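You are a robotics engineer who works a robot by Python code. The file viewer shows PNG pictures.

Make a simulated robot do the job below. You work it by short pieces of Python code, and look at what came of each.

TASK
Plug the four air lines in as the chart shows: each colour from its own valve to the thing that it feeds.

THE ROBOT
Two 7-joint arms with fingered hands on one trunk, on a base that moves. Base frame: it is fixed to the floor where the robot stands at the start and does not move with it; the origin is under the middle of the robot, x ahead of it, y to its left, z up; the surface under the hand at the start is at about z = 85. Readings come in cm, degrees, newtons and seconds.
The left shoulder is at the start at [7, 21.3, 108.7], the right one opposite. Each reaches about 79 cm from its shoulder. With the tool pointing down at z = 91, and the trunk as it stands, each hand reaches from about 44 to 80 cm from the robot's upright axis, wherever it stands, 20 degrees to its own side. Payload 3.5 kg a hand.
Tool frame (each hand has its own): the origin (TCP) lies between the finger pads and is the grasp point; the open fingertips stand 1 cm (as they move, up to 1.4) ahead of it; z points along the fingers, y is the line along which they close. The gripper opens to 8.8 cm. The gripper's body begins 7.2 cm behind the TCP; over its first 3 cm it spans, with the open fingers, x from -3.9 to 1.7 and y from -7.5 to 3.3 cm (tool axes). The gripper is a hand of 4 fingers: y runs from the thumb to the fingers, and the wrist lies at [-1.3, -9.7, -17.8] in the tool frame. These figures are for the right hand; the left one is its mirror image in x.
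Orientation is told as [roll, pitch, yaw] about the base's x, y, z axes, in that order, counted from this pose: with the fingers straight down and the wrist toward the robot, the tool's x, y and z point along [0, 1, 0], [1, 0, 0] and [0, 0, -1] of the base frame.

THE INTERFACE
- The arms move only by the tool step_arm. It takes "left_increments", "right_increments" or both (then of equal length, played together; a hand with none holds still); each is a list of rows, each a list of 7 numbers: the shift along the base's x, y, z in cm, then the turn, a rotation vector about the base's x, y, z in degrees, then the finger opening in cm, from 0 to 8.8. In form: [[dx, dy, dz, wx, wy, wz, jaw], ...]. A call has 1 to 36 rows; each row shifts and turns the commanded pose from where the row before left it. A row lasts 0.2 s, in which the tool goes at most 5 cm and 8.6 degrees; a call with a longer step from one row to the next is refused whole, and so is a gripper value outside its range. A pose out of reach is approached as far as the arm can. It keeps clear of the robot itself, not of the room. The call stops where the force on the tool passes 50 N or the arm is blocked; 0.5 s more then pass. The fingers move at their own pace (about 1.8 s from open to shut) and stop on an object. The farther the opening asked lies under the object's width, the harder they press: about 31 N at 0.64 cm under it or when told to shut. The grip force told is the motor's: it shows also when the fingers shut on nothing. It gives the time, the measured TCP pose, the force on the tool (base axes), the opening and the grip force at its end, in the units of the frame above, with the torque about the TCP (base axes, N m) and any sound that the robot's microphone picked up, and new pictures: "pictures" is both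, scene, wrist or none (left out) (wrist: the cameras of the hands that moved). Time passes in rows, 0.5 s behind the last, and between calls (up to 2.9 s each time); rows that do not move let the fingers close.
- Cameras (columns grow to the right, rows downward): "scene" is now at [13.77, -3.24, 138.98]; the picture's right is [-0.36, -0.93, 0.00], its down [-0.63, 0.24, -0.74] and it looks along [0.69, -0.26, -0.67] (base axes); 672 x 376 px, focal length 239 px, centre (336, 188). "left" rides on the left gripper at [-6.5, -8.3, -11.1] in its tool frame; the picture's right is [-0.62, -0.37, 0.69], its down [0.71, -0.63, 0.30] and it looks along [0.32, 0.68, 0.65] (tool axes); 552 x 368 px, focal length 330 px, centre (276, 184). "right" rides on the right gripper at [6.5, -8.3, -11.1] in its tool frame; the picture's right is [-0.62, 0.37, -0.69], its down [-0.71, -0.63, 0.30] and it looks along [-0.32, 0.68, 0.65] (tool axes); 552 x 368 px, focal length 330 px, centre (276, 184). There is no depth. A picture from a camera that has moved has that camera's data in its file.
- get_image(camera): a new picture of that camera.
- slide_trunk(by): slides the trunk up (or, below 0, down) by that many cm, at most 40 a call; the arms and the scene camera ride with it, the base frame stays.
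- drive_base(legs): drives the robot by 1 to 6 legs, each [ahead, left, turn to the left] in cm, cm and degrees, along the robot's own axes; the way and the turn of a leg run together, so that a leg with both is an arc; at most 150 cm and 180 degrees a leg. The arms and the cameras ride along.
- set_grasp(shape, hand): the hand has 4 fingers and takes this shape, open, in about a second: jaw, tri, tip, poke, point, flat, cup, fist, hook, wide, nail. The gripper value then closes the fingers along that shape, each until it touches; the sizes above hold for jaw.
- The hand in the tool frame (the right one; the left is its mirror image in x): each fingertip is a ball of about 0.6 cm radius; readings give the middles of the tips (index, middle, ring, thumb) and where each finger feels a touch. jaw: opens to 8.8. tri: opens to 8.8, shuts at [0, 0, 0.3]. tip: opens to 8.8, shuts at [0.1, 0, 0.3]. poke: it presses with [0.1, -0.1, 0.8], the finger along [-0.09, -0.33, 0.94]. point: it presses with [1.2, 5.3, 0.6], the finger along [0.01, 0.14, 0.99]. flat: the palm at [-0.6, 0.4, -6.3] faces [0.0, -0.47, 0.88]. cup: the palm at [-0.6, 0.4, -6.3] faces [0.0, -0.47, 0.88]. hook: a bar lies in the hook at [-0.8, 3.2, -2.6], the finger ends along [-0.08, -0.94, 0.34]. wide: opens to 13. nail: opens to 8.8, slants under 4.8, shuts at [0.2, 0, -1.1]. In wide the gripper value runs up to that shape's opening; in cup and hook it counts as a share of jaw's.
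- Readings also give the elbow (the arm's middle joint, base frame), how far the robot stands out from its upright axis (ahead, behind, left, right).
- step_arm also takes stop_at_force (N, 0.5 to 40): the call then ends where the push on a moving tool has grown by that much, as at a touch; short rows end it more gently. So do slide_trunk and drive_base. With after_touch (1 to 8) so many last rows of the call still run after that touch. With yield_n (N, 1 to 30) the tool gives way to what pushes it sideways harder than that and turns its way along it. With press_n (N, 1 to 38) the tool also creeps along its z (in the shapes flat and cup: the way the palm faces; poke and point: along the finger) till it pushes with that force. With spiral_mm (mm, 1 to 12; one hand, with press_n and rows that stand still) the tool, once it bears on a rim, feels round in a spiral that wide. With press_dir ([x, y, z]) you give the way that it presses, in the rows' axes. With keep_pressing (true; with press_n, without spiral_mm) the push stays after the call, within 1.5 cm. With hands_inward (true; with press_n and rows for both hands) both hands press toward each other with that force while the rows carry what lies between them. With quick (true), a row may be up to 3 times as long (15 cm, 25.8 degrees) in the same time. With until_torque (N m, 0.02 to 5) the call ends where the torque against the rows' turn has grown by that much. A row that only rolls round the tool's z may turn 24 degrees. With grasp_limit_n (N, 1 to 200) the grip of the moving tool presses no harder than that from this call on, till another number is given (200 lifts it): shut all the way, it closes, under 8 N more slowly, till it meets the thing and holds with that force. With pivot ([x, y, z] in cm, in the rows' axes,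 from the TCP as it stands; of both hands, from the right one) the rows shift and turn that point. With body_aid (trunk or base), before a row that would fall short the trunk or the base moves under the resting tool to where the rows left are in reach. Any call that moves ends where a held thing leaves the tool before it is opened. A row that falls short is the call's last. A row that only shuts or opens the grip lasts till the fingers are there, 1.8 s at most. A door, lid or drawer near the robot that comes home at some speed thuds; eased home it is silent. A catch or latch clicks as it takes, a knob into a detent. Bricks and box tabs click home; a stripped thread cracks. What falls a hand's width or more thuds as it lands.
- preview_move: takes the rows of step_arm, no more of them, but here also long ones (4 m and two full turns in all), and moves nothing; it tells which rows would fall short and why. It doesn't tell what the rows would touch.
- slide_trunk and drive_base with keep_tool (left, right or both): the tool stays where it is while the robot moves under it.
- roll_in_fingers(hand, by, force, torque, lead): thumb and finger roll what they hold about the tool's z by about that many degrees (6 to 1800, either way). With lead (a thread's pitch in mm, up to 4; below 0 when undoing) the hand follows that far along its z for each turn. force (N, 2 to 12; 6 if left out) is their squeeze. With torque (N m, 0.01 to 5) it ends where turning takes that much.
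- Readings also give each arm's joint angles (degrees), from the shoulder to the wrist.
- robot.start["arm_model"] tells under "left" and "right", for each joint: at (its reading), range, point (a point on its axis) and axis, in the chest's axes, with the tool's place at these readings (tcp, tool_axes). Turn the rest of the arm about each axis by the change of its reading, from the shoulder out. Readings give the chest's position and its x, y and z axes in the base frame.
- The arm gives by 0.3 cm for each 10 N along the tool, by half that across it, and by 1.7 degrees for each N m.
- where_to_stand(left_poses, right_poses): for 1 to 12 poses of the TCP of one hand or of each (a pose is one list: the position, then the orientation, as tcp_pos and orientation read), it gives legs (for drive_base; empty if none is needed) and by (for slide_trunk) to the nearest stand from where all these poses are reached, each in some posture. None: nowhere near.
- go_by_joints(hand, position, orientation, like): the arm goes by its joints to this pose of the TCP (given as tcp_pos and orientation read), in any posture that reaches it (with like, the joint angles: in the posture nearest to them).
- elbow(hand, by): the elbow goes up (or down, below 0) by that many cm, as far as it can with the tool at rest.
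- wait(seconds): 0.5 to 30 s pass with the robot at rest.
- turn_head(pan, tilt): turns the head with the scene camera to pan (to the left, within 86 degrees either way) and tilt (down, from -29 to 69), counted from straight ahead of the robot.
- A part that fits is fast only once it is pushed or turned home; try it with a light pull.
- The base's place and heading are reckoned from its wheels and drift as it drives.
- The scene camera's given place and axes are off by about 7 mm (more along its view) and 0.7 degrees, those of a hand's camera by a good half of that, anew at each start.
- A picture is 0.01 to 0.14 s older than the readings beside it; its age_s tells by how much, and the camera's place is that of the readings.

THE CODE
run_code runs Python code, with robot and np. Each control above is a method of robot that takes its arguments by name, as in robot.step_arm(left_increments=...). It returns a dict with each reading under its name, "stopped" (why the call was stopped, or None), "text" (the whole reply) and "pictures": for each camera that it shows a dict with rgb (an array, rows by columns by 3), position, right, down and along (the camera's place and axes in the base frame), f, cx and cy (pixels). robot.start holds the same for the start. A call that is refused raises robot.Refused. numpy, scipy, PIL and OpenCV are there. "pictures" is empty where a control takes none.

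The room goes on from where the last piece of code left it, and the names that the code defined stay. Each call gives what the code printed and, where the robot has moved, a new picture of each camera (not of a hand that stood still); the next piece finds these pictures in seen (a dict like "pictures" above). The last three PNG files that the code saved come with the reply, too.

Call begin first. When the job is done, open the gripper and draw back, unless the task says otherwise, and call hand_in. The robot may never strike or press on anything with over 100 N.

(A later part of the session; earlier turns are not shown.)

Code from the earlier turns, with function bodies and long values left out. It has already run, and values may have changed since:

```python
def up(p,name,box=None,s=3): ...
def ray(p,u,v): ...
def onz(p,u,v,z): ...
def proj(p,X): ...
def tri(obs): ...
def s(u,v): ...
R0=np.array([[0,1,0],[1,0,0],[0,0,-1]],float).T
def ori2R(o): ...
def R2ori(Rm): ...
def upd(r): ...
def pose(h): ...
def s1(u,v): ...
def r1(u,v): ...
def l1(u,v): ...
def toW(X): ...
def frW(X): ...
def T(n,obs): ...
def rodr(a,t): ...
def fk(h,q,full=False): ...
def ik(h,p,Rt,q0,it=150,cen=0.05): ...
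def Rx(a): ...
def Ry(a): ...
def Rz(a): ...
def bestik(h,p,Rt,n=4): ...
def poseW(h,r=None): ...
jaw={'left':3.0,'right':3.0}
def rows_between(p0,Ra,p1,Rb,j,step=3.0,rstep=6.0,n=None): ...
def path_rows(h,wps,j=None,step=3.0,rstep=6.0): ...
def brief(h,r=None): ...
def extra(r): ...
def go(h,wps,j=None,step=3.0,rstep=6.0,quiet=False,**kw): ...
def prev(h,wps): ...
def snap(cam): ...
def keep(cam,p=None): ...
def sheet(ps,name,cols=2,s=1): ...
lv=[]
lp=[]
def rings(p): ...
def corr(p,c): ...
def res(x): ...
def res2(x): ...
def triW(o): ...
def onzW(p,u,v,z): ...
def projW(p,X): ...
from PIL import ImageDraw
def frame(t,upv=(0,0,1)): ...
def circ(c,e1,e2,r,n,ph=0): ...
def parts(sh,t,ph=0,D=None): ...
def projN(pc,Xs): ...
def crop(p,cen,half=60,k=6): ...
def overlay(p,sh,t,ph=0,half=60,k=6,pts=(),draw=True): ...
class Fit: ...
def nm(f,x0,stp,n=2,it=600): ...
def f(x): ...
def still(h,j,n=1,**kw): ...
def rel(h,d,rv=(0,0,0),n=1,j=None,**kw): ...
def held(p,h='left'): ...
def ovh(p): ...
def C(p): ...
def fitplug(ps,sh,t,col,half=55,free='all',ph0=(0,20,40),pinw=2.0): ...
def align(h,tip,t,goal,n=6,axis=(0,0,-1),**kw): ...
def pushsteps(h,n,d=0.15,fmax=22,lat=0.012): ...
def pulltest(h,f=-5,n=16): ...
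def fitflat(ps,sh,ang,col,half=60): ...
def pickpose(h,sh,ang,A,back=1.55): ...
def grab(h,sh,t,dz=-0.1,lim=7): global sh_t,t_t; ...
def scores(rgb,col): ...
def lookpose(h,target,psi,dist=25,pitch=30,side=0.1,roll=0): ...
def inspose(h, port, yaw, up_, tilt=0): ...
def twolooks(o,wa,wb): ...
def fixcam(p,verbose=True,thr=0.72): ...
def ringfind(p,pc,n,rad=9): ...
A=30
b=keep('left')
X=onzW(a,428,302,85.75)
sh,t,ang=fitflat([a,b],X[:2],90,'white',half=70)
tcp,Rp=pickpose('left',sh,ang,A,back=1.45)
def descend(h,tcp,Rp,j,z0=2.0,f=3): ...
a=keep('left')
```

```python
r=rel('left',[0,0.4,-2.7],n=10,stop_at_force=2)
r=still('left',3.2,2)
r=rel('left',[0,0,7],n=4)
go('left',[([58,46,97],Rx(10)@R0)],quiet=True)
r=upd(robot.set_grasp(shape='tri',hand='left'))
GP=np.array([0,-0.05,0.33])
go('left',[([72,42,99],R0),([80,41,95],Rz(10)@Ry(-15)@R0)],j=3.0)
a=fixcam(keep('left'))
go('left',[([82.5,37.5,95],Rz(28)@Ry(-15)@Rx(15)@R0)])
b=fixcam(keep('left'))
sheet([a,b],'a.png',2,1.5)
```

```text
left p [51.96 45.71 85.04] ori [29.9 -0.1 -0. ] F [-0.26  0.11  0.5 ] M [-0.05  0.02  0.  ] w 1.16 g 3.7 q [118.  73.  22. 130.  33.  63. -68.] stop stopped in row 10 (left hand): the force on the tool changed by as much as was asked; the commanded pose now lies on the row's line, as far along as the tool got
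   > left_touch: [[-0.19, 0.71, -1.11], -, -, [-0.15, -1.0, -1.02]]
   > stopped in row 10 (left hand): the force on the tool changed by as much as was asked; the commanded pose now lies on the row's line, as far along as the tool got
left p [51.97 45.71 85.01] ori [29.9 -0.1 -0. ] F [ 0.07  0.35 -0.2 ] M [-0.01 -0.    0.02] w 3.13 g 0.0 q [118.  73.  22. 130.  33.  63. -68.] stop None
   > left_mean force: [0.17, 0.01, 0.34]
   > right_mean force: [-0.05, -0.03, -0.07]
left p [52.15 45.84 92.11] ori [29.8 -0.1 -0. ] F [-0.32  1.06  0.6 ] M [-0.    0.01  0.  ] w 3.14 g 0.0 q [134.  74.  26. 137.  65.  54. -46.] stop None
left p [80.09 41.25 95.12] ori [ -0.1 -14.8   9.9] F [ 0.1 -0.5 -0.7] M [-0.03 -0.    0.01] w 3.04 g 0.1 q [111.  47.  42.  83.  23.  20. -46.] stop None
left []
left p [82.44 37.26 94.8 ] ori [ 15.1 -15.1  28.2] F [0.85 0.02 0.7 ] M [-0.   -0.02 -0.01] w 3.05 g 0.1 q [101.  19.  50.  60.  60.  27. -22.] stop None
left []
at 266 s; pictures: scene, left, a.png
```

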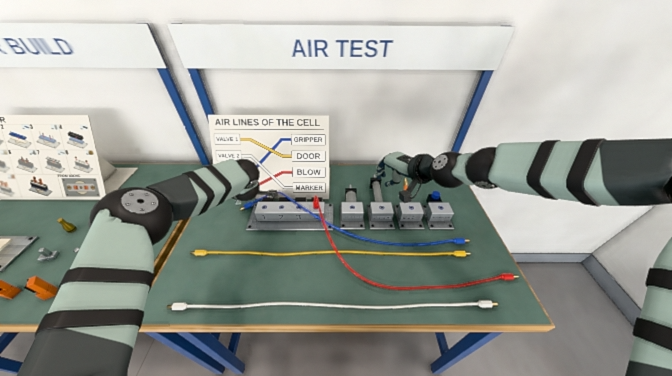

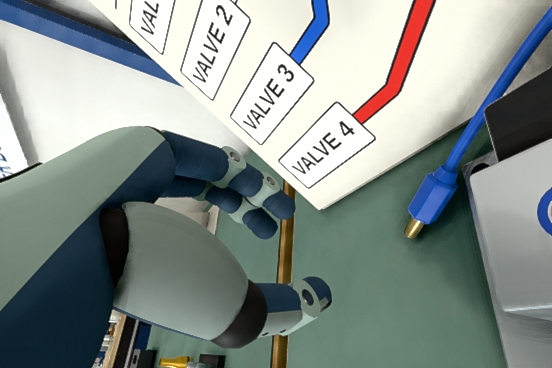

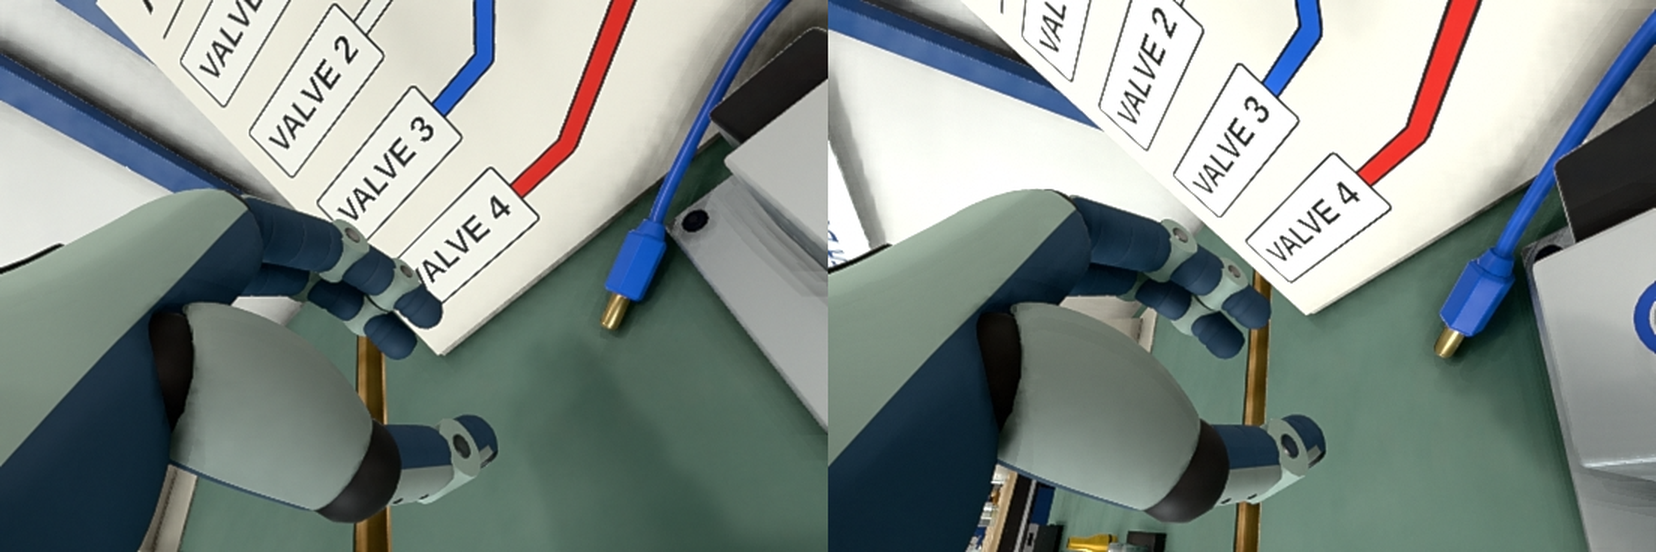

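```python
def AB(pa,pb): return triW([(a,pa[0]/1.5,pa[1]/1.5),(b,(pb[0]-828)/1.5,pb[1]/1.5)])
print('tip',AB((610,325),(1443,352)));print('boot',AB((653,226),(1498,258)))
print('chart corner',AB((441,354),(1310,314)),AB((492,167),(1334,153)),AB((414,86),(1240,64)),AB((333,4),(1166,-25)) if 0 else '',AB((291,177),(1143,150)))
print('screw',AB((696,220),(1546,250)),'platecorner',onzW(a,668/1.5,230/1.5,85.5),onzW(a,826/1.5,428/1.5,85.5))
print('block corner',AB((725,160),(1532,260)))
Xt=AB((610,325),(1443,352))[0];Xb=AB((653,226),(1498,258))[0]
t=(Xt-Xb)/np.linalg.norm(Xt-Xb)
sh2,t2,ph=fitplug([a,b],Xt-1.5*t,t,'blue',ph0=(0,20,40),pinw=1);print(sh2,t2,ph)
sheet([overlay(p,sh2,t2,ph,half=55,k=6) for p in (a,b)],'a.png',2)
```

```text
tip (array([85.54, 38.96, 85.52]), [[0.1, 0.1], [-0.1, -0.1]])
boot (array([87.77, 34.99, 86.52]), [[0.2, 0.1], [-0.2, -0.1]])
chart corner (array([91.17, 49.34, 85.38]), [[0.2, 0.2], [-0.2, -0.2]]) (array([93.92, 38.92, 90.82]), [[-0.1, -0.1], [0.1, 0.1]]) (array([96.85, 38.92, 95.85]), [[-0.0, -0.0], [0.0, 0.0]])  (array([97.94, 47.94, 97.9 ]), [[-0.6, -0.5], [0.6, 0.4]])
screw (array([87.65, 33.68, 85.58]), [[-2.0, -0.9], [2.2, 1.5]]) platecorner [88.06 34.73 85.5 ] [78.12 34.72 85.5 ]
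block corner (array([84.96, 31.71, 89.82]), [[-0.9, -0.4], [1.0, 0.7]])
[86.38 37.8  85.66] [-0.5   0.85 -0.18] -7.286302576052355
at 266 s; pictures: a.png
```

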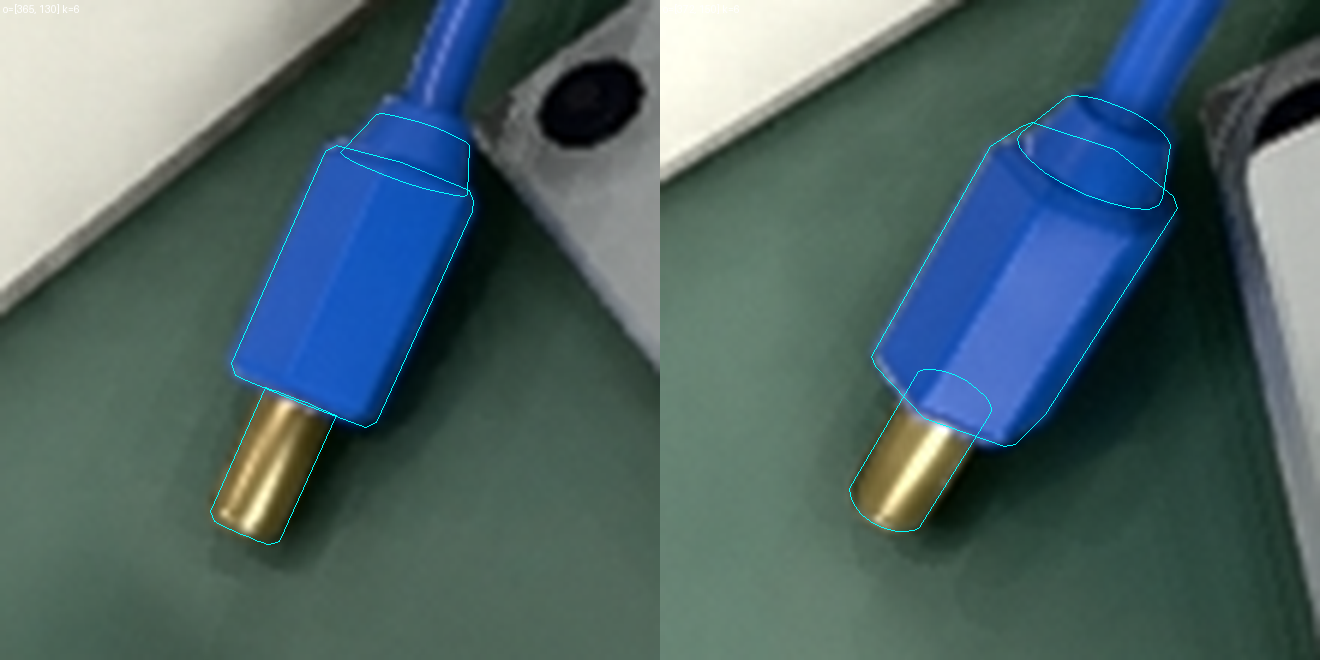

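```python
sh=np.array([86.35,37.72,85.75]);t=np.array([-0.49,0.85,-0.19]);t/=np.linalg.norm(t)
ang=np.degrees(np.arctan2(t[1],t[0]))
Rp=Rz(ang-90)@Rx(5)@R0
tcp=sh-1.38*t-Rp@np.array([0,-0.05,0.1]);print(tcp,ang)
prev('left',[(tcp+[-1,0.5,6],Rp),(tcp+[0,0,2],Rp),(tcp,Rp)])
go('left',[(tcp+[-1,0.5,6],Rp),(tcp+[0,0,2.2],Rp)],j=2.8,step=0.6,rstep=2,stop_at_force=3)
a=keep('left');sheet([overlay(a,sh,t,half=70,k=5)],'a.png',1)
```

```text
[87.07 36.56 86.11] 119.96218409641776
left hand would fall short: row 3 (row 3: the arm is stretched; short by 1.8 cm and 0.0 degrees; the last pose is in reach with the trunk moved by -5.0 cm; with body_aid the robot looks for a place from which the rows are in reach)
left fingertips at the last pose, as now bent (base frame): [[96.6, 0.8, 85.8], [96.4, 2.2, 86.0], [93.6, 2.8, 91.1], [92.2, 0.9, 85.9]]
left p [87.14 36.68 88.36] ori [ 4.8  0.  30. ] F [ 0.   0.  -0.1] M [0.03 0.01 0.  ] w 2.86 g 0.0 q [ 86.   1. -22.  18.   3. -38.  32.] stop None
at 270 s; pictures: scene, left, a.png
```

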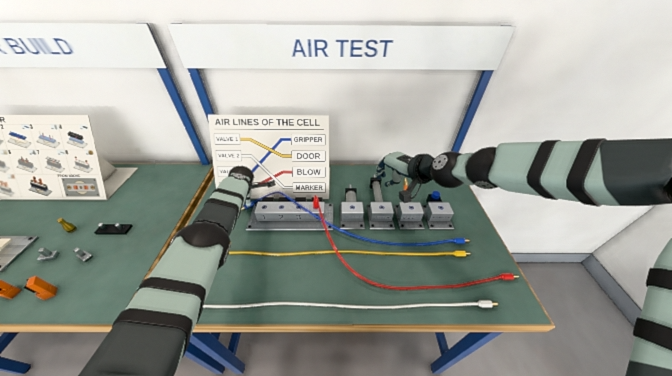

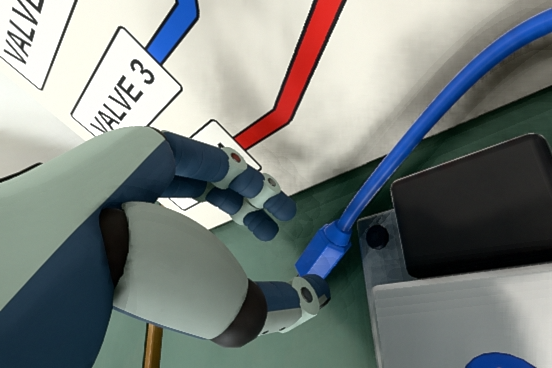

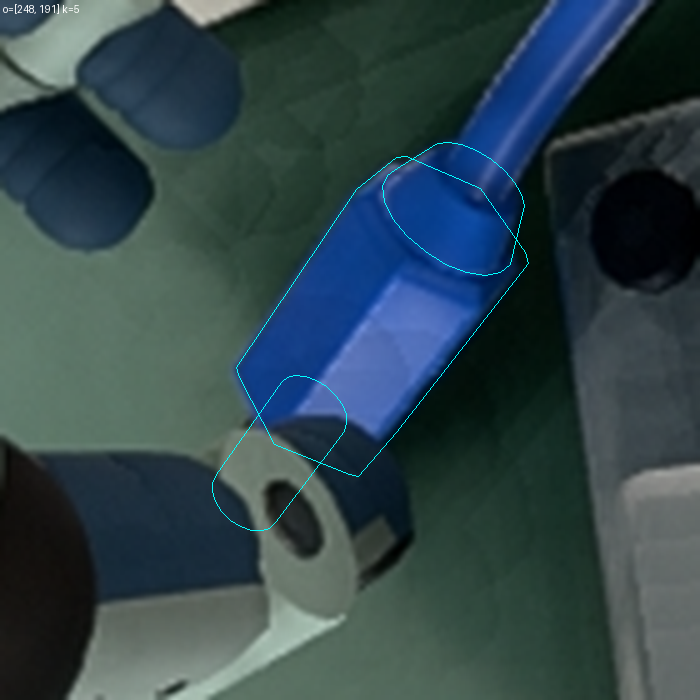

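```python
go('left',[(tcp+[-2,0.5,7],Rp)],step=1)
r=upd(robot.slide_trunk(by=-7,keep_tool='both'));brief('left');brief('right');print(r['chest position'],r['left_elbow'])
prev('left',[(tcp+[0,0,2],Rp),(tcp+[0,0,-0.5],Rp)])
go('left',[(tcp+[0,0,2.2],Rp)],j=2.8,step=0.6,rstep=2,stop_at_force=3)
r=go('left',[(tcp+[0,0,-0.5],Rp)],step=0.2,stop_at_force=3)
a=keep('left');sheet([overlay(a,sh,t,half=70,k=5)],'a.png',1)
```

```text
left p [84.96 37.01 93.14] ori [ 4.8  0.  30. ] F [-0.61  0.18 -0.4 ] M [-0.02  0.03  0.01] w 2.86 g 0.1 q [104.  -4. -25.  49.  -2. -26.  34.] stop None
left p [84.99 37.1  93.29] ori [ 4.8  0.  30. ] F [ 0.48 -0.13  0.3 ] M [ 0.01 -0.04  0.  ] w 2.86 g 0.1 q [112.  -5. -26.  52.  -4. -32.  33.] stop None
right p [ 75.97  -8.03 108.27] ori [  0.  -20.1  30.3] F [-1.1   0.31  0.8 ] M [-0.01  0.01  0.  ] w 1.6 g 0.1 q [146.  26.  25.  98.   3.  -5. -40.] stop None
[15.37, -0.73, 112.22] [55.3, 4.69, 121.09]
every row is in reach
left fingertips at the last pose, as now bent (base frame): [[96.5, 0.8, 85.1], [96.3, 2.1, 85.2], [93.6, 2.7, 90.2], [92.4, 0.9, 85.3]]
left p [87.08 36.61 87.99] ori [ 5.2  0.  30.1] F [ 0.26 -0.65  0.5 ] M [ 0.01  0.01 -0.01] w 2.86 g 0.0 q [100.  -2. -25.  35.  -2. -36.  34.] stop None
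left p [86.96 36.6  86.02] ori [ 5.2  0.  30. ] F [-0.25 -0.97  0.2 ] M [-0.01 -0.01 -0.03] w 2.95 g 0.0 q [ 97.  -2. -25.  33.  -1. -35.  34.] stop stopped in row 12 (left hand): the force on the tool changed by as much as was asked; the commanded pose now lies on the row's line, as far along as the tool got
   > left_touch: [[-1.02, 2.0, 0.91], -, -, -]
   > stopped in row 12 (left hand): the force on the tool changed by as much as was asked; the commanded pose now lies on the row's line, as far along as the tool got
at 280 s; pictures: scene, left, a.png
```

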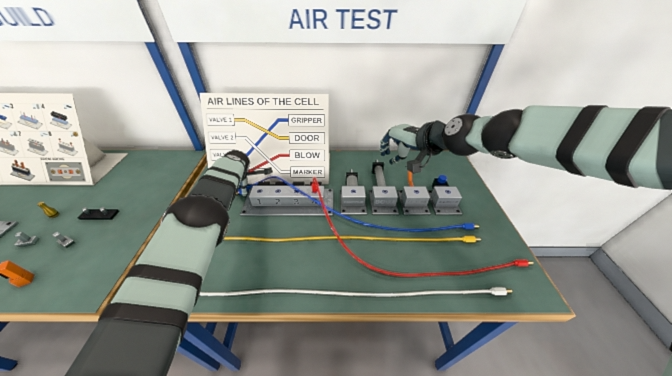

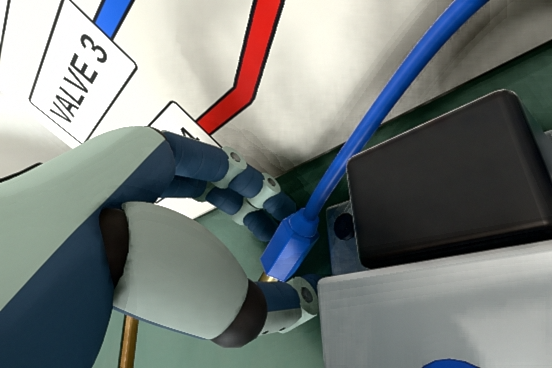

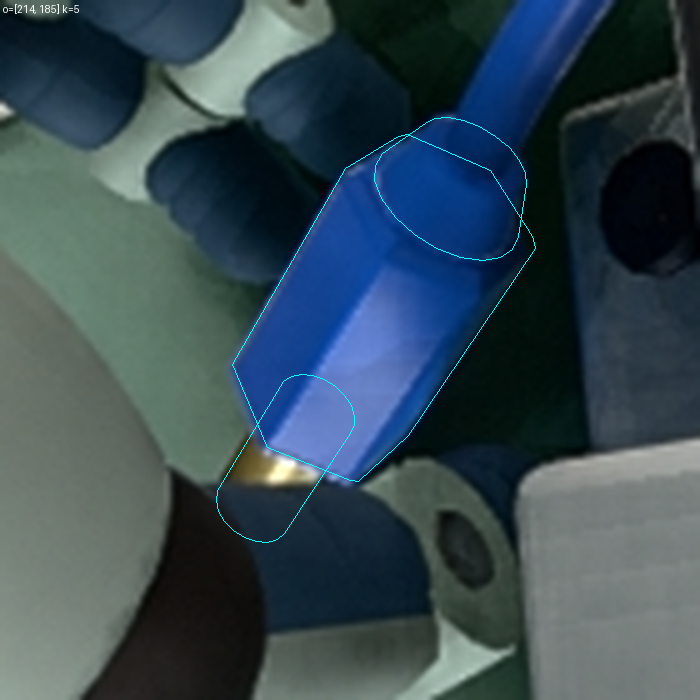

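```python
grab('left',sh,t,dz=-0.05,lim=10)
```

```text
left p [86.92 36.64 86.2 ] ori [ 5.2 -0.1 30.1] F [-0.13  0.59  1.7 ] M [ 0.01 -0.02  0.02] w 2.74 g 0.0 q [ 97.  -2. -25.  33.  -1. -35.  34.] stop None
   > left_touch: [[-1.12, 2.09, 0.96], -, -, -]
left p [86.97 36.68 85.92] ori [ 5.2  0.  30. ] F [ 0.48 -0.13  0.2 ] M [-0.   -0.04  0.01] w 0.87 g 6.0 q [ 97.  -2. -25.  33.  -1. -35.  34.] stop None
   > left_mean force: [0.49, 0.34, 1.56]
   > right_mean force: [0.09, -0.02, 0.07]
[[-0.6, 0.66, 0.23], [0.83, 0.76, 0.09], [2.05, -0.53, -5.39], [-0.13, -0.65, 0.08]]
[ 1.19 -0.1   0.28] [0.96 0.   0.28]
left p [87.24 36.32 89.02] ori [ 5.2  0.  30. ] F [1.24 0.4  0.6 ] M [-0.01 -0.02  0.  ] w 0.3 g 5.5 q [101.  -2. -25.  34.  -2. -37.  34.] stop None
   > left_touch: [[-0.75, 0.7, -1.53], -, -, [-0.06, -0.66, -1.23]]
[[-0.75, 0.35, 0.34], [0.75, 0.45, 0.22], [2.09, -0.54, -5.32], [0.01, -0.63, 0.17]]
left p [87.24 36.36 89.  ] ori [ 5.2  0.  30. ] F [ 0.7   0.93 -0.4 ] M [-0.01  0.03  0.  ] w 0.1 g 10.0 q [101.  -2. -25.  34.  -2. -37.  34.] stop None
   > left_mean force: [0.05, -0.03, -0.11]
   > left_touch: [[-0.64, 0.81, -1.43], -, -, [-0.15, -0.85, -1.5]]
   > right_mean force: [0.02, -0.03, -0.02]
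[[-0.59, 0.25, 0.37], [0.72, 0.19, 0.15], [2.1, -0.39, -5.53], [-0.02, -0.44, 0.1]]
at 290 s; pictures: scene, left, a.png
```

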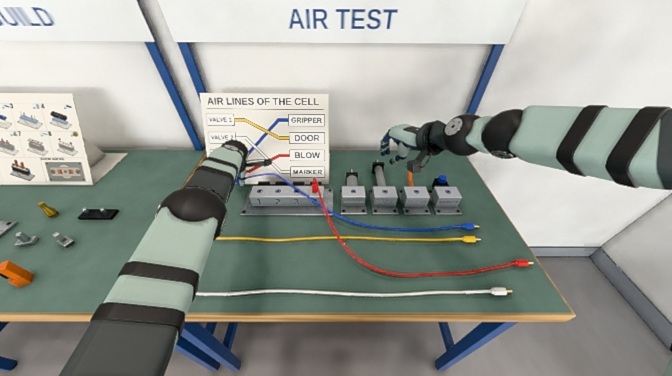

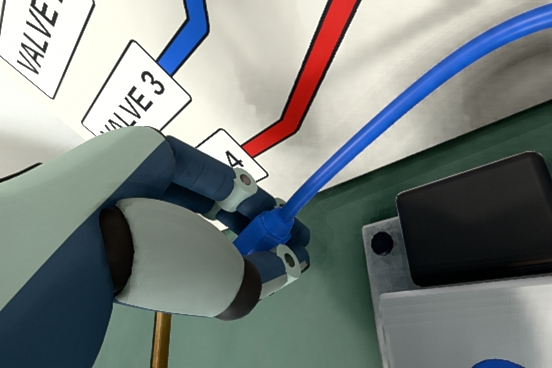

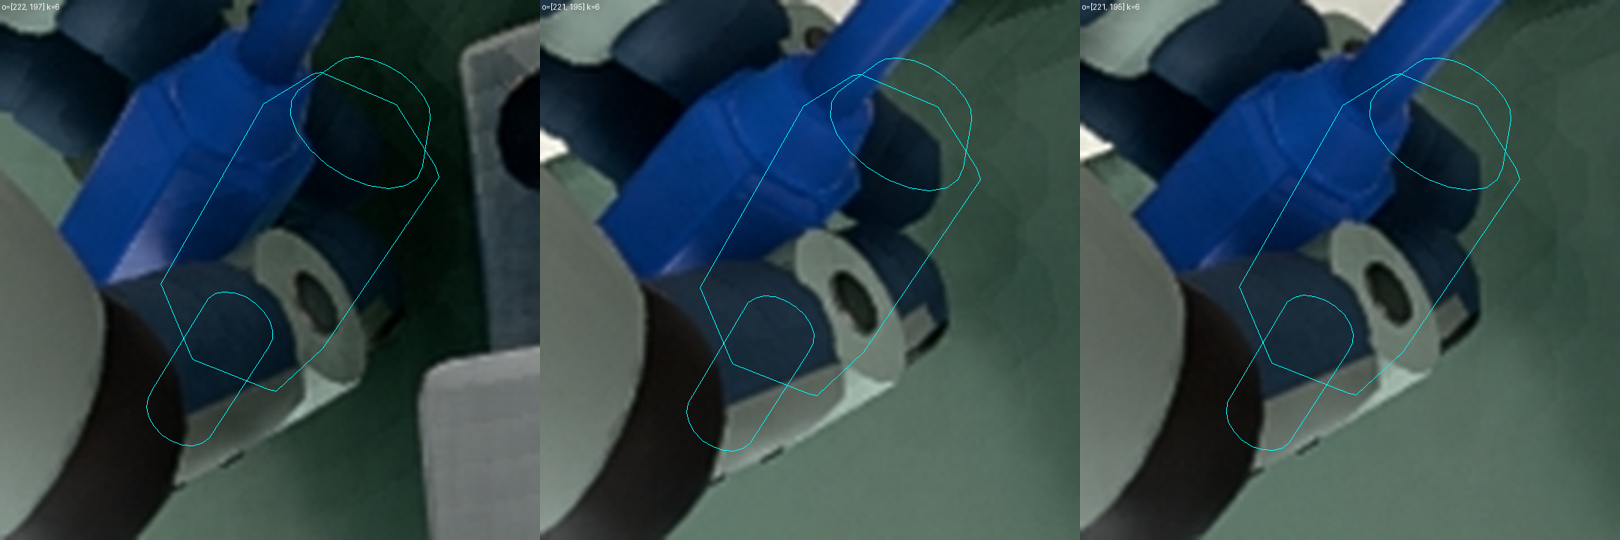

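```python
go('left',[([84,36,97],Rp),([75,37,100],Rz(10)@Rx(5)@R0),([72.5,41,94],Rx(5)@R0),([73,43,89],Rx(5)@R0)],step=1.2,rstep=3)
```

```text
left p [73.09 42.84 89.16] ori [ 5.2  0.2 -0.1] F [ 0.32  0.02 -1.  ] M [-0.   -0.02  0.01] w 0.01 g 9.9 q [125.   4. -32.  90. -28.   2.  -7.] stop None
   > left_touch: [[-0.86, 0.72, -1.29], -, -, [-0.28, -0.79, -1.5]]
at 297 s; pictures: scene, left
```

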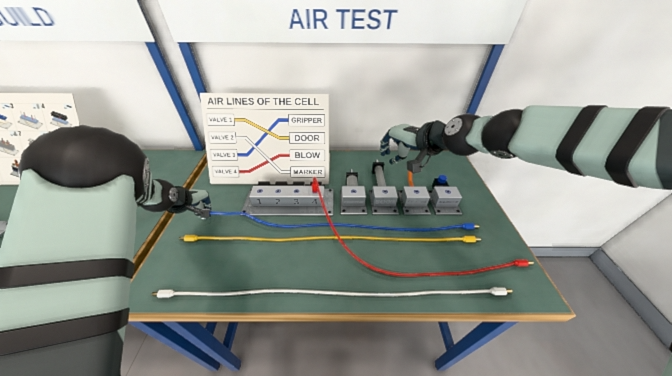

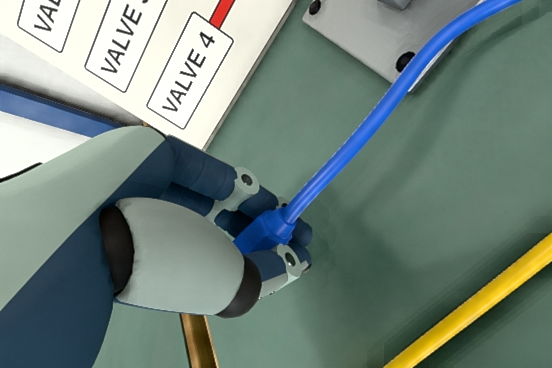

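```python
go('left',[([73,44.5,88],Rx(5)@R0)],step=0.6)
go('left',[([73,44.5,85.5],Rx(5)@R0)],step=0.2,stop_at_force=2.5)
rel('left',[0,0,0.2])
for j in (0.8,1.4,2.0,2.8): r=upd(robot.step_arm(left_increments=[[0,0,0,0,0,0,j]]))
jaw['left']=2.8
a0=keep('left')
rel('left',[0,0,5],n=4)
go('left',[([70.5,48,94],R0)])
a=keep('left')
sheet([a0,a],'a.png',2,1.5)
```

```text
left p [72.9  44.62 87.95] ori [ 4.6 -0.3 -0.2] F [ 0.38 -0.93 -0.9 ] M [ 0.02 -0.01  0.04] w 0.02 g 9.5 q [124.   7. -33.  88. -30.   3.  -9.] stop None
   > left_touch: [[-0.7, 0.63, -1.29], -, -, [-0.04, -0.79, -1.38]]
left p [72.95 44.53 86.15] ori [ 5.1 -0.2  0.5] F [-0.41  0.48  0.7 ] M [-0.    0.01  0.  ] w 0.01 g 10.1 q [121.   7. -32.  88. -28.   5.  -8.] stop stopped in row 13 (left hand): the force on the tool changed by as much as was asked; the commanded pose now lies on the row's line, as far along as the tool got
   > left_touch: [[-0.71, 0.67, -1.32], -, -, [-0.11, -0.83, -1.52]]
   > stopped in row 13 (left hand): the force on the tool changed by as much as was asked; the commanded pose now lies on the row's line, as far along as the tool got
left p [72.9  44.55 86.21] ori [ 5.1 -0.2  0.5] F [ 0.06 -0.41 -0.1 ] M [ 0.03 -0.02  0.01] w 0.01 g 10.2 q [121.   7. -32.  88. -28.   5.  -8.] stop None
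   > left_touch: [[-0.62, 0.64, -1.32], -, -, [-0.13, -0.75, -1.5]]
left p [72.76 44.51 91.01] ori [ 5.1 -0.1  0.4] F [-0.28 -0.11 -0.8 ] M [-0.01 -0.04 -0.01] w 2.77 g 0.0 q [128.   6. -34.  90. -29.  -0.  -8.] stop None
left p [70.4  47.92 94.13] ori [ 0.2  0.1 -0.1] F [ 0.38 -1.47  0.  ] M [0.   0.   0.01] w 2.77 g 0.1 q [133.  13. -38.  89. -37.  -7. -13.] stop None
at 308 s; pictures: scene, left, a.png
```

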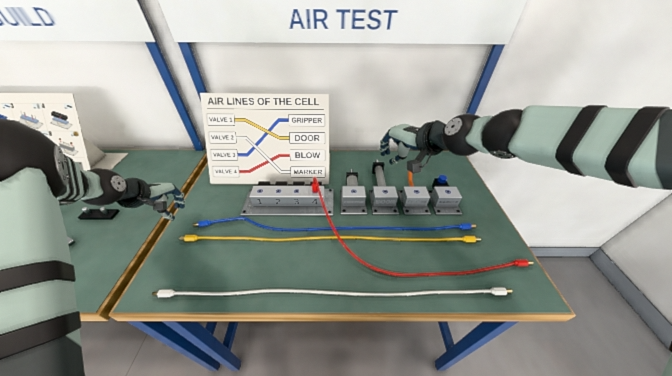

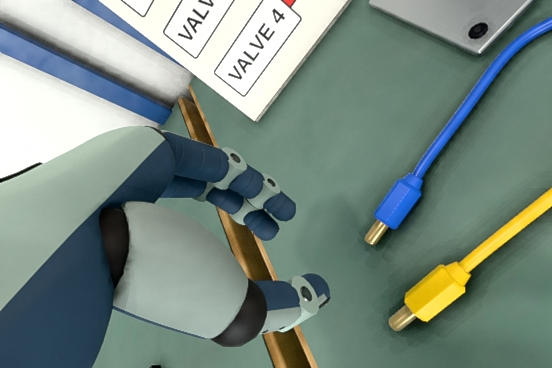

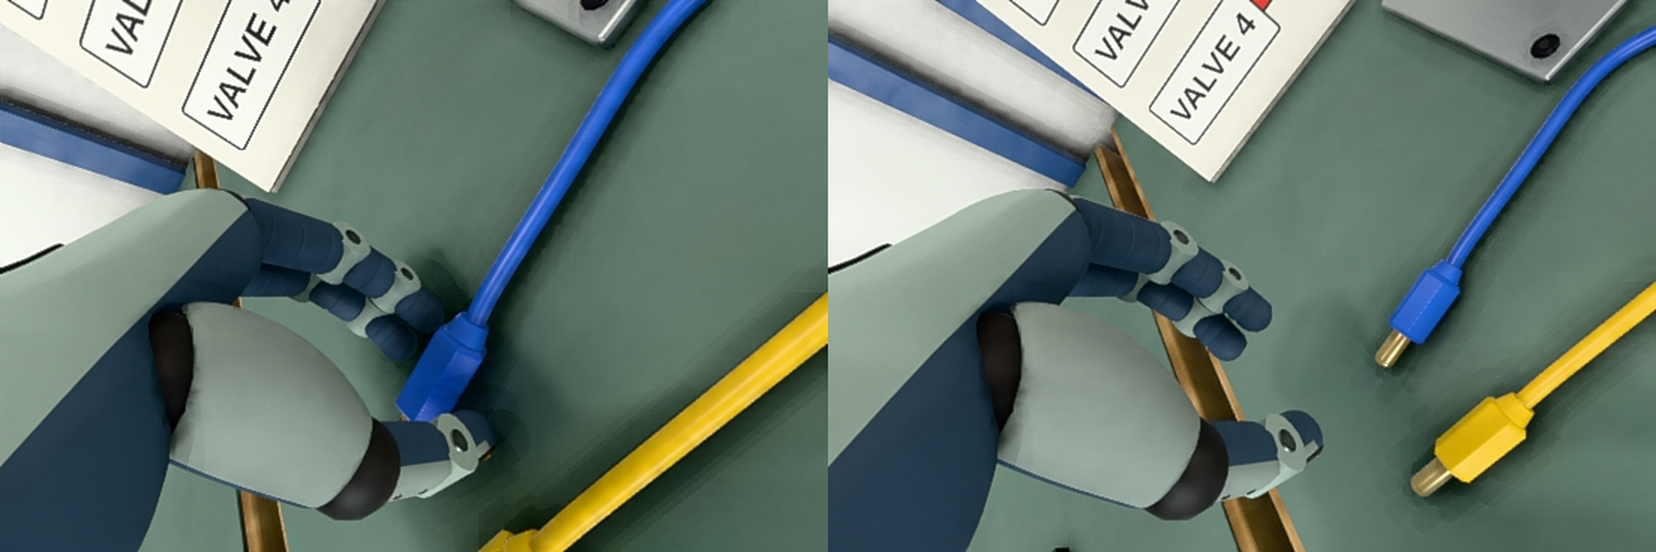

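```python
r=upd(robot.slide_trunk(by=7,keep_tool='both'));brief('left')
X=onzW(a,384,226,85.75);print(X)
go('left',[([72,45,91],Rz(10)@Ry(-15)@Rx(12)@R0)])
b=keep('left')
sh,t,ang=fitflat([a,b],X[:2],102,'blue')
sheet([overlay(p,sh,t) for p in (a,b)],'a.png')
def pickpose(h,sh,ang,A,back=1.35,pitch=15):
    t=np.array([np.cos(np.radians(ang)),np.sin(np.radians(ang)),0])
    Rp=Rz(ang-90)@Ry(-pitch)@Rx(A)@R0 if h=='left' else Rz(ang+90)@Ry(-pitch)@Rx(-A)@R0
    return np.array(sh)-back*t+[0,0,0.25]-Rp@GP,Rp
```

```text
left p [70.43 47.94 94.09] ori [ 0.1  0.2 -0.1] F [ 0.32  0.02 -0.6 ] M [-0.01  0.02  0.02] w 2.77 g 0.1 q [124.  16. -35.  87. -36.   1. -14.] stop None
[72.31 45.89 85.75]
left p [71.89 44.96 91.19] ori [ 11.6 -15.1  10.1] F [ 0.23 -0.56  1.  ] M [ 0.02  0.02 -0.01] w 2.77 g 0.1 q [119.   3. -24. 102.  -8.  33.   2.] stop None
fit [72.44 45.75 85.75] 102.79936103414309
at 311 s; pictures: scene, left, a.png
```

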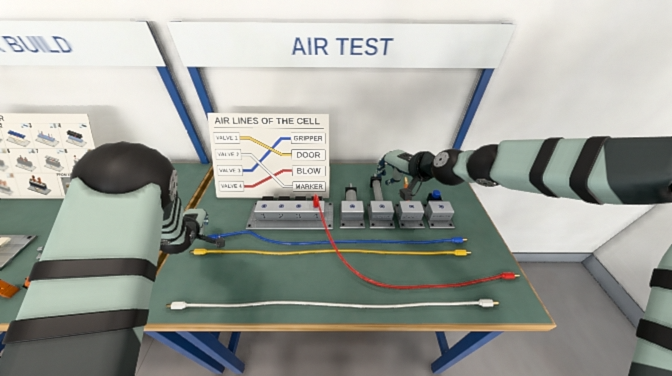

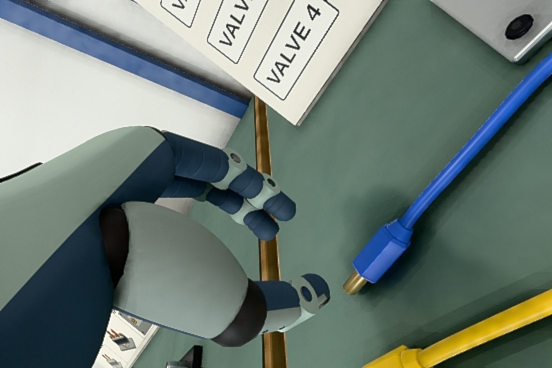

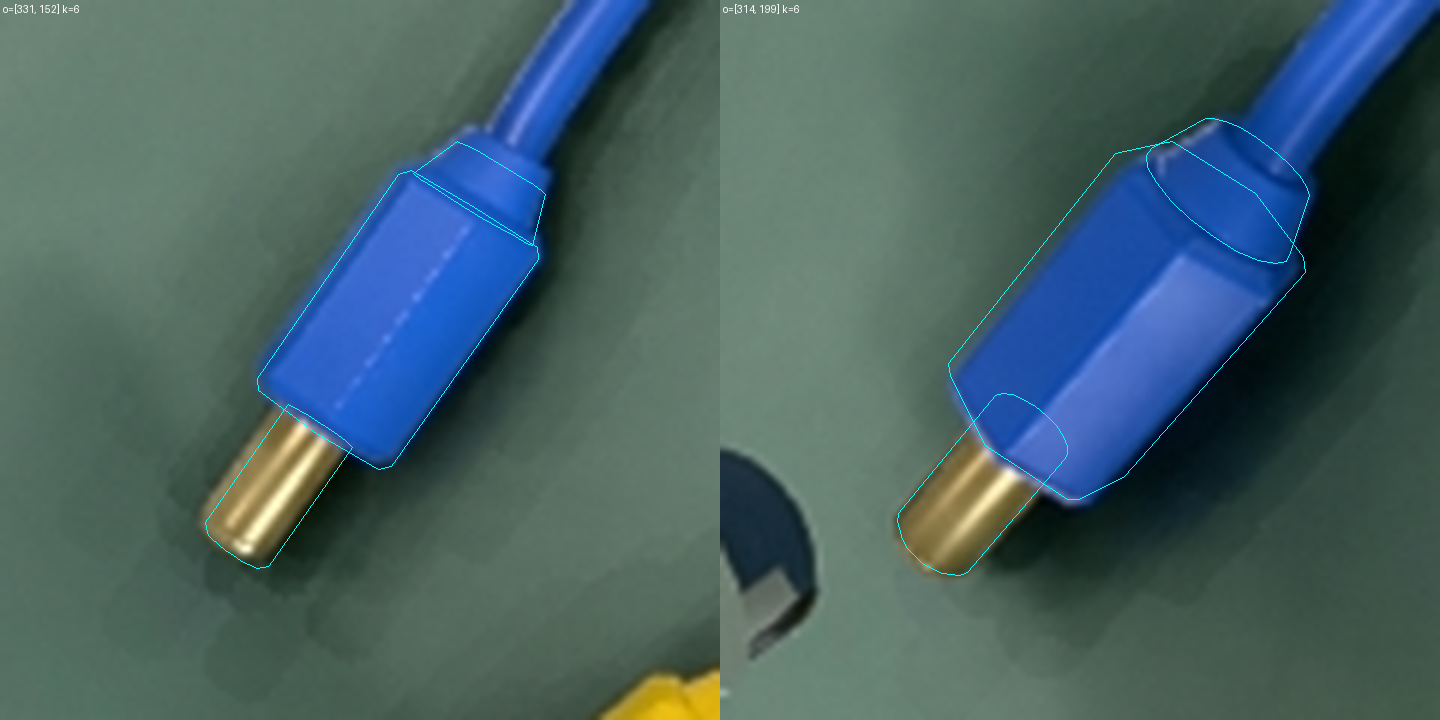

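```python
A=12
tcp,Rp=pickpose('left',sh,ang,A);print(tcp)
Ri=Rz(55)@Rx(-75)@R0
prev('left',[(tcp,Rp),([72,41,96],Rp),([73,29,101],Rz(25)@Rx(-35)@R0),([82.3,17.5,95],Ri)])
r=descend('left',tcp,Rp,2.5,z0=2.2)
p,Rm=poseW('left');print([p+Rm@np.array(f_) for f_ in r['left_fingertips']])
```

```text
[72.72 44.36 86.32]
every row is in reach
left fingertips at the last pose, as now bent (base frame): [[84.9, -14.1, 95.5], [84.7, -13.8, 94.1], [79.7, -10.9, 94.1], [81.3, -16.1, 94.8]]
left p [72.64 44.28 86.59] ori [ 12.2 -15.1  12.9] F [0.06 0.13 1.1 ] M [-0.01 -0.02  0.04] w 2.58 g 0.0 q [111.   2. -19.  95.   2.  34.   9.] stop stopped in row 12 (left hand): the force on the tool changed by as much as was asked; the commanded pose now lies on the row's line, as far along as the tool got
   > left_touch: [-, -, -, [-0.31, -2.24, 0.97]]
   > stopped in row 12 (left hand): the force on the tool changed by as much as was asked; the commanded pose now lies on the row's line, as far along as the tool got
[array([74.57, 44.12, 86.67]), array([70.88, 43.93, 85.95])]
[array([74.57, 44.12, 86.67]), array([74.39, 45.39, 86.95]), array([70.57, 44.88, 91.18]), array([70.88, 43.93, 85.95])]
at 316 s; pictures: scene, left
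```

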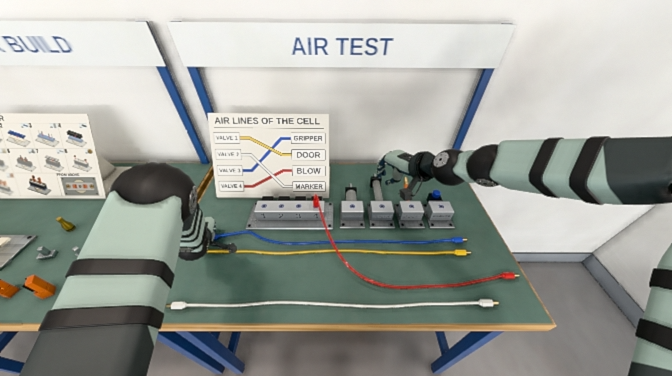

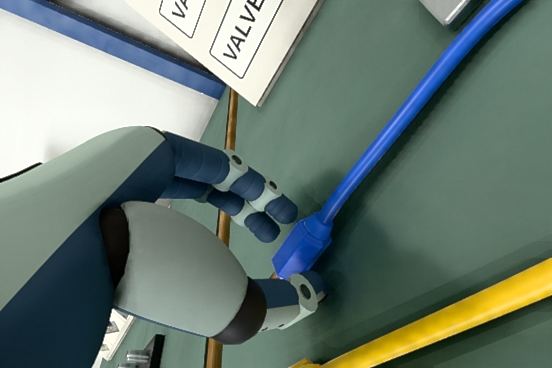

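```python
r=still('left',1.9,2)
r=rel('left',[0,0,-0.4],n=2)
r=still('left',0,4,grasp_limit_n=8);print(r['left_fingertips'])
a0=keep('left')
r=still('left',0,4,grasp_limit_n=16);print(r['left_fingertips'])
a1=keep('left')
sheet([overlay(p,sh,t) for p in (a0,a1)],'a.png')
```

```text
left p [72.63 44.32 86.55] ori [ 12.2 -15.   12.9] F [-0.06  0.41  0.4 ] M [ 0.01  0.   -0.03] w 1.86 g 0.0 q [111.   2. -19.  95.   2.  34.   9.] stop stopped in row 2 (left hand): the held thing left the tool; the commanded pose is now the measured one
   > left_mean force: [-0.02, -0.1, 0.52]
   > right_mean force: [-0.09, -0.12, -0.3]
   > stopped in row 2 (left hand): the held thing left the tool; the commanded pose is now the measured one
left p [72.64 44.38 86.52] ori [ 12.2 -15.1  12.9] F [-1.74 -0.49  5.5 ] M [-0.04  0.12  0.02] w 1.84 g 0.1 q [111.   3. -19.  95.   2.  34.   9.] stop None
   > left_touch: [-, -, -, [-0.19, -1.84, 1.03]]
left p [72.65 44.38 86.48] ori [ 12.2 -15.1  12.9] F [-0.72 -0.08  4.5 ] M [-0.    0.03  0.01] w 0.94 g 4.4 q [111.   3. -19.  95.   2.  34.   9.] stop None
   > left_mean force: [-1.31, -0.11, 4.84]
   > left_touch: [[-0.75, 0.8, 0.57], [0.73, 0.71, 0.44], -, [0.02, -0.87, 0.48]]
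   > right_mean force: [-0.11, 0.07, -0.02]
[[-0.66, 1.14, 0.4], [0.67, 1.07, 0.28], [2.11, -0.58, -5.16], [0.01, -1.16, 0.32]]
left p [72.65 44.38 86.48] ori [ 12.2 -15.1  12.9] F [-0.46 -0.73  4.3 ] M [-0.02  0.    0.01] w 0.94 g 5.4 q [111.   3. -19.  95.   2.  34.   9.] stop None
   > left_mean force: [-1.14, -0.22, 3.9]
   > left_touch: [[-0.79, 0.8, 0.52], [0.75, 0.72, 0.41], -, [-0.06, -0.86, 0.46]]
   > right_mean force: [-0.09, -0.11, 0.07]
[[-0.66, 1.14, 0.4], [0.67, 1.07, 0.28], [2.11, -0.58, -5.16], [0.01, -1.16, 0.32]]
at 320 s; pictures: scene, left, a.png
```

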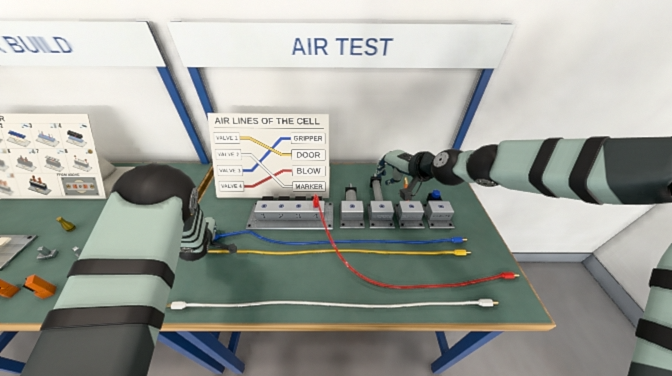

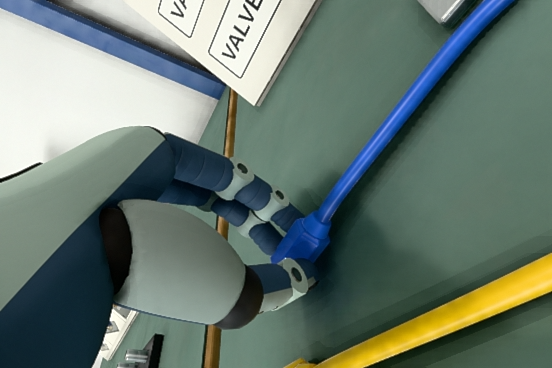

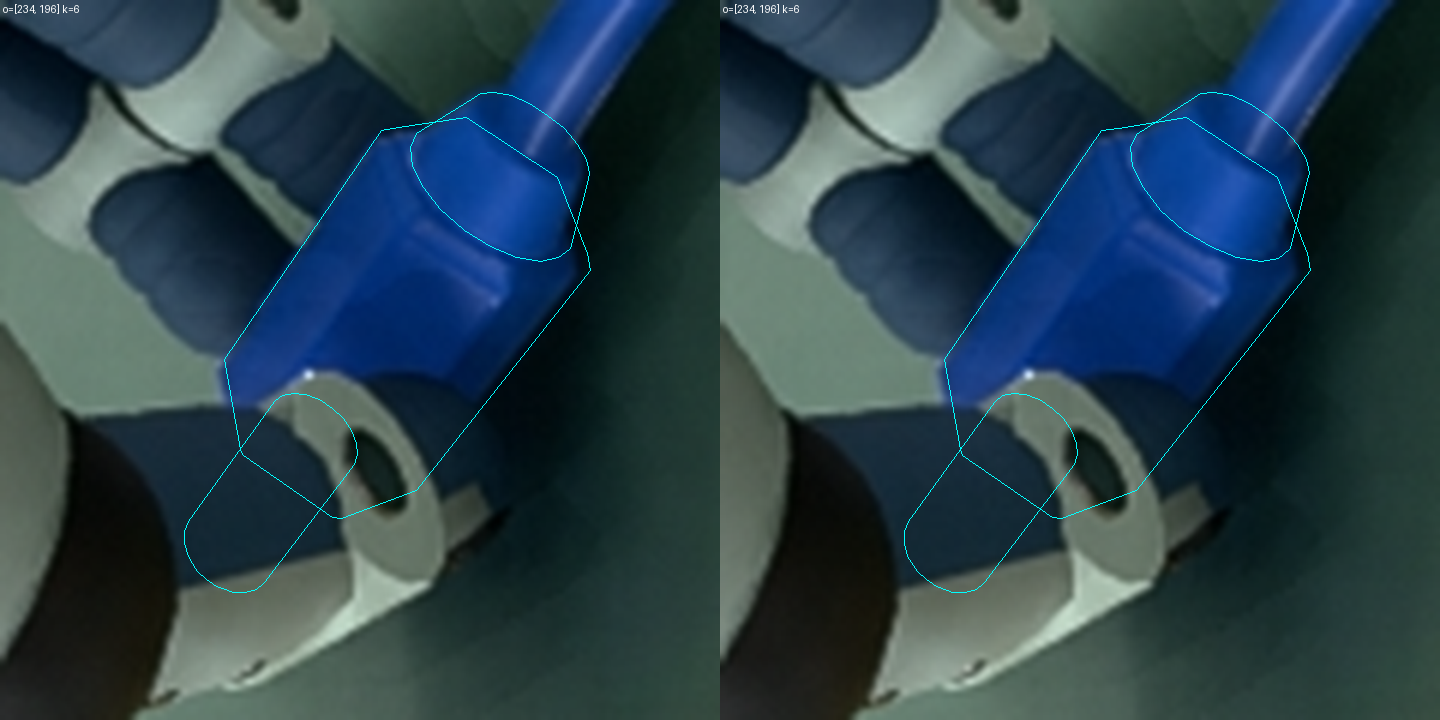

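```python
cs=[(lv[0],(479/1.3,341/1.3)),(lv[4],(418/1.3,428/1.3)),(lv[3],(454/1.3,406/1.3)),(lp[0],(560/1.4,322/1.4)),(lp[1],(483,45)),(a,(479,52))]
ims=[]
for p,c in cs:
    im,o=crop(p,c,25,10);d=ImageDraw.Draw(im);d.text((3,3),f"o={o.tolist()}",fill=(255,0,0));ims.append(np.array(im))
sheet(ims,'a.png',3)
```

```text
at 320 s; pictures: a.png
```

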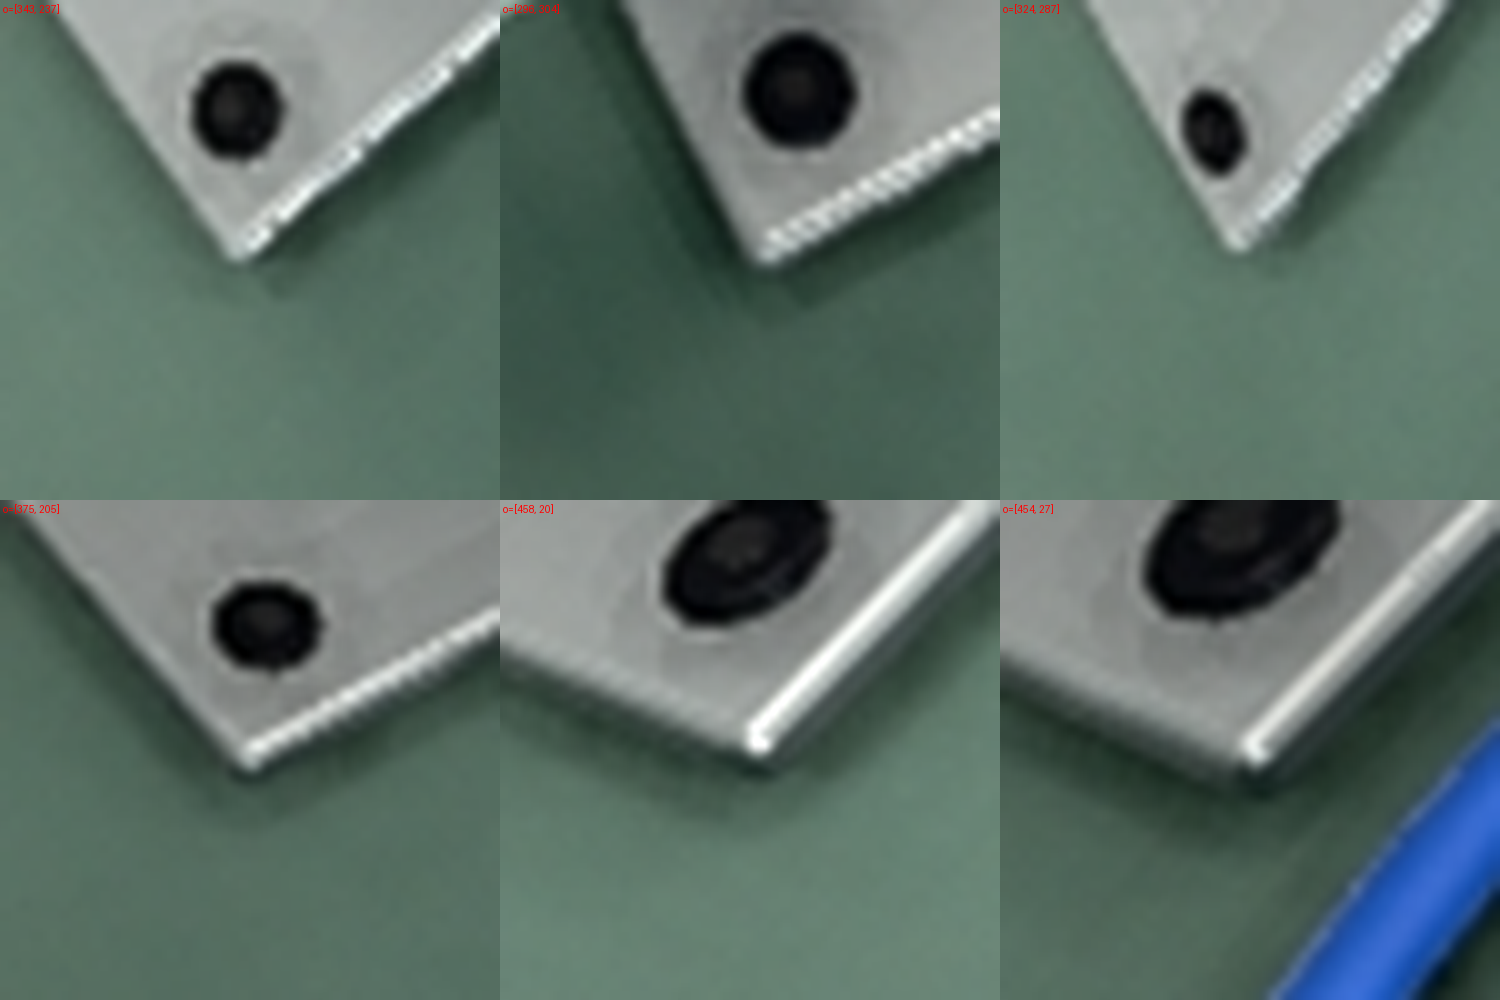

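```python
os_=[np.array([int(c[0]-25),int(c[1]-25)]) for p,c in cs]
cor=[(240,250),(268,250),(238,238),(250,255),(260,240),(256,250)]
scr=[(232,108),(295,85),(208,125),(262,118),(235,40),(232,30)]
for nm,L_ in (('corner',cor),('screw',scr)):
    print(nm,triW([(p,*(o+np.array(q)/10)) for (p,c),o,q in zip(cs,os_,L_)]))
print('block front-left top',triW([(lv[0],450/1.3,270/1.3),(lv[4],422/1.3,(1294-957)/1.3),(lp[0],563/1.4,229/1.4)]))
print('block rear-left top',triW([(lv[4],394/1.3,(1243-957)/1.3),(lp[0],523/1.4,192/1.4),(lv[0],424/1.3,228/1.3)]))
print('block front-left bottom',triW([(lv[4],432/1.3,(1322-957)/1.3),(lp[0],565/1.4,267/1.4),(lv[0],474/1.3,284/1.3)]))
```

```text
corner (array([76.48, 34.73, 85.48]), [[-0.7, 0.8], [0.9, -0.2], [0.5, -0.3], [-0.5, 0.6], [0.7, -3.2], [-1.4, 2.0]])
screw (array([77.51, 33.8 , 85.84]), [[-0.9, 0.9], [1.0, -0.2], [0.4, -0.4], [-0.3, 0.3], [0.9, -2.3], [-1.6, 1.8]])
block front-left top (array([80.14, 31.67, 89.84]), [[-1.0, -0.3], [0.8, -0.5], [0.1, 1.0]])
block rear-left top (array([85.3 , 31.43, 89.34]), [[0.9, -0.4], [0.0, 1.0], [-1.1, -0.3]])
block front-left bottom (array([79.8 , 31.83, 86.18]), [[0.2, -1.0], [-0.3, -0.0], [0.3, 1.0]])
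at 320 s; pictures: none, as the robot has not moved
```

```python
p,Rm=poseW('left');sh_t=Rm.T@(sh-p);t_t=Rm.T@t;print(sh_t,t_t)
r=rel('left',[0,0,2.2],n=6)
Rq=Ry(-15)@Rx(A)@R0
goal=np.array([77.0,31.0,86.28])
tq=goal-Rq@sh_t;print(tq)
go('left',[([73.5,38,89.5],Rq),(tq+[-1.5,0,2],Rq),(tq+[0,0,0.9],Rq)],step=0.8,rstep=2)
a=keep('left')
def linepts(x,z,y0,y1,n=9): return [[x,y,z] for y in np.linspace(y0,y1,n)]
sheet([overlay(a,*held(a),half=90,k=5,pts=linepts(76.45,85.5,26,34.7))],'a.png',1)
```

```text
[ 1.2  -0.09  1.01] [0.98 0.   0.21]
left p [72.68 44.5  87.47] ori [ 12.2 -15.   12.9] F [-0.97  0.25  1.4 ] M [-0.02  0.    0.04] w 0.02 g 3.7 q [113.   2. -20.  96.   1.  33.   9.] stop stopped in row 6 (left hand): the held thing left the tool; the commanded pose is now the measured one
   > left_touch: [[-0.95, 0.17, 0.87], -, -, -]
   > stopped in row 6 (left hand): the held thing left the tool; the commanded pose is now the measured one
[76.9  29.62 87.01]
left p [76.7  29.55 88.09] ori [ 12.2 -14.9   0.1] F [-0.09 -0.58 -0.2 ] M [ 0.    0.   -0.03] w 0.02 g 16.0 q [114.  -8.  -7.  94.   9.  30.   7.] stop None
at 327 s; pictures: scene, left, a.png
```

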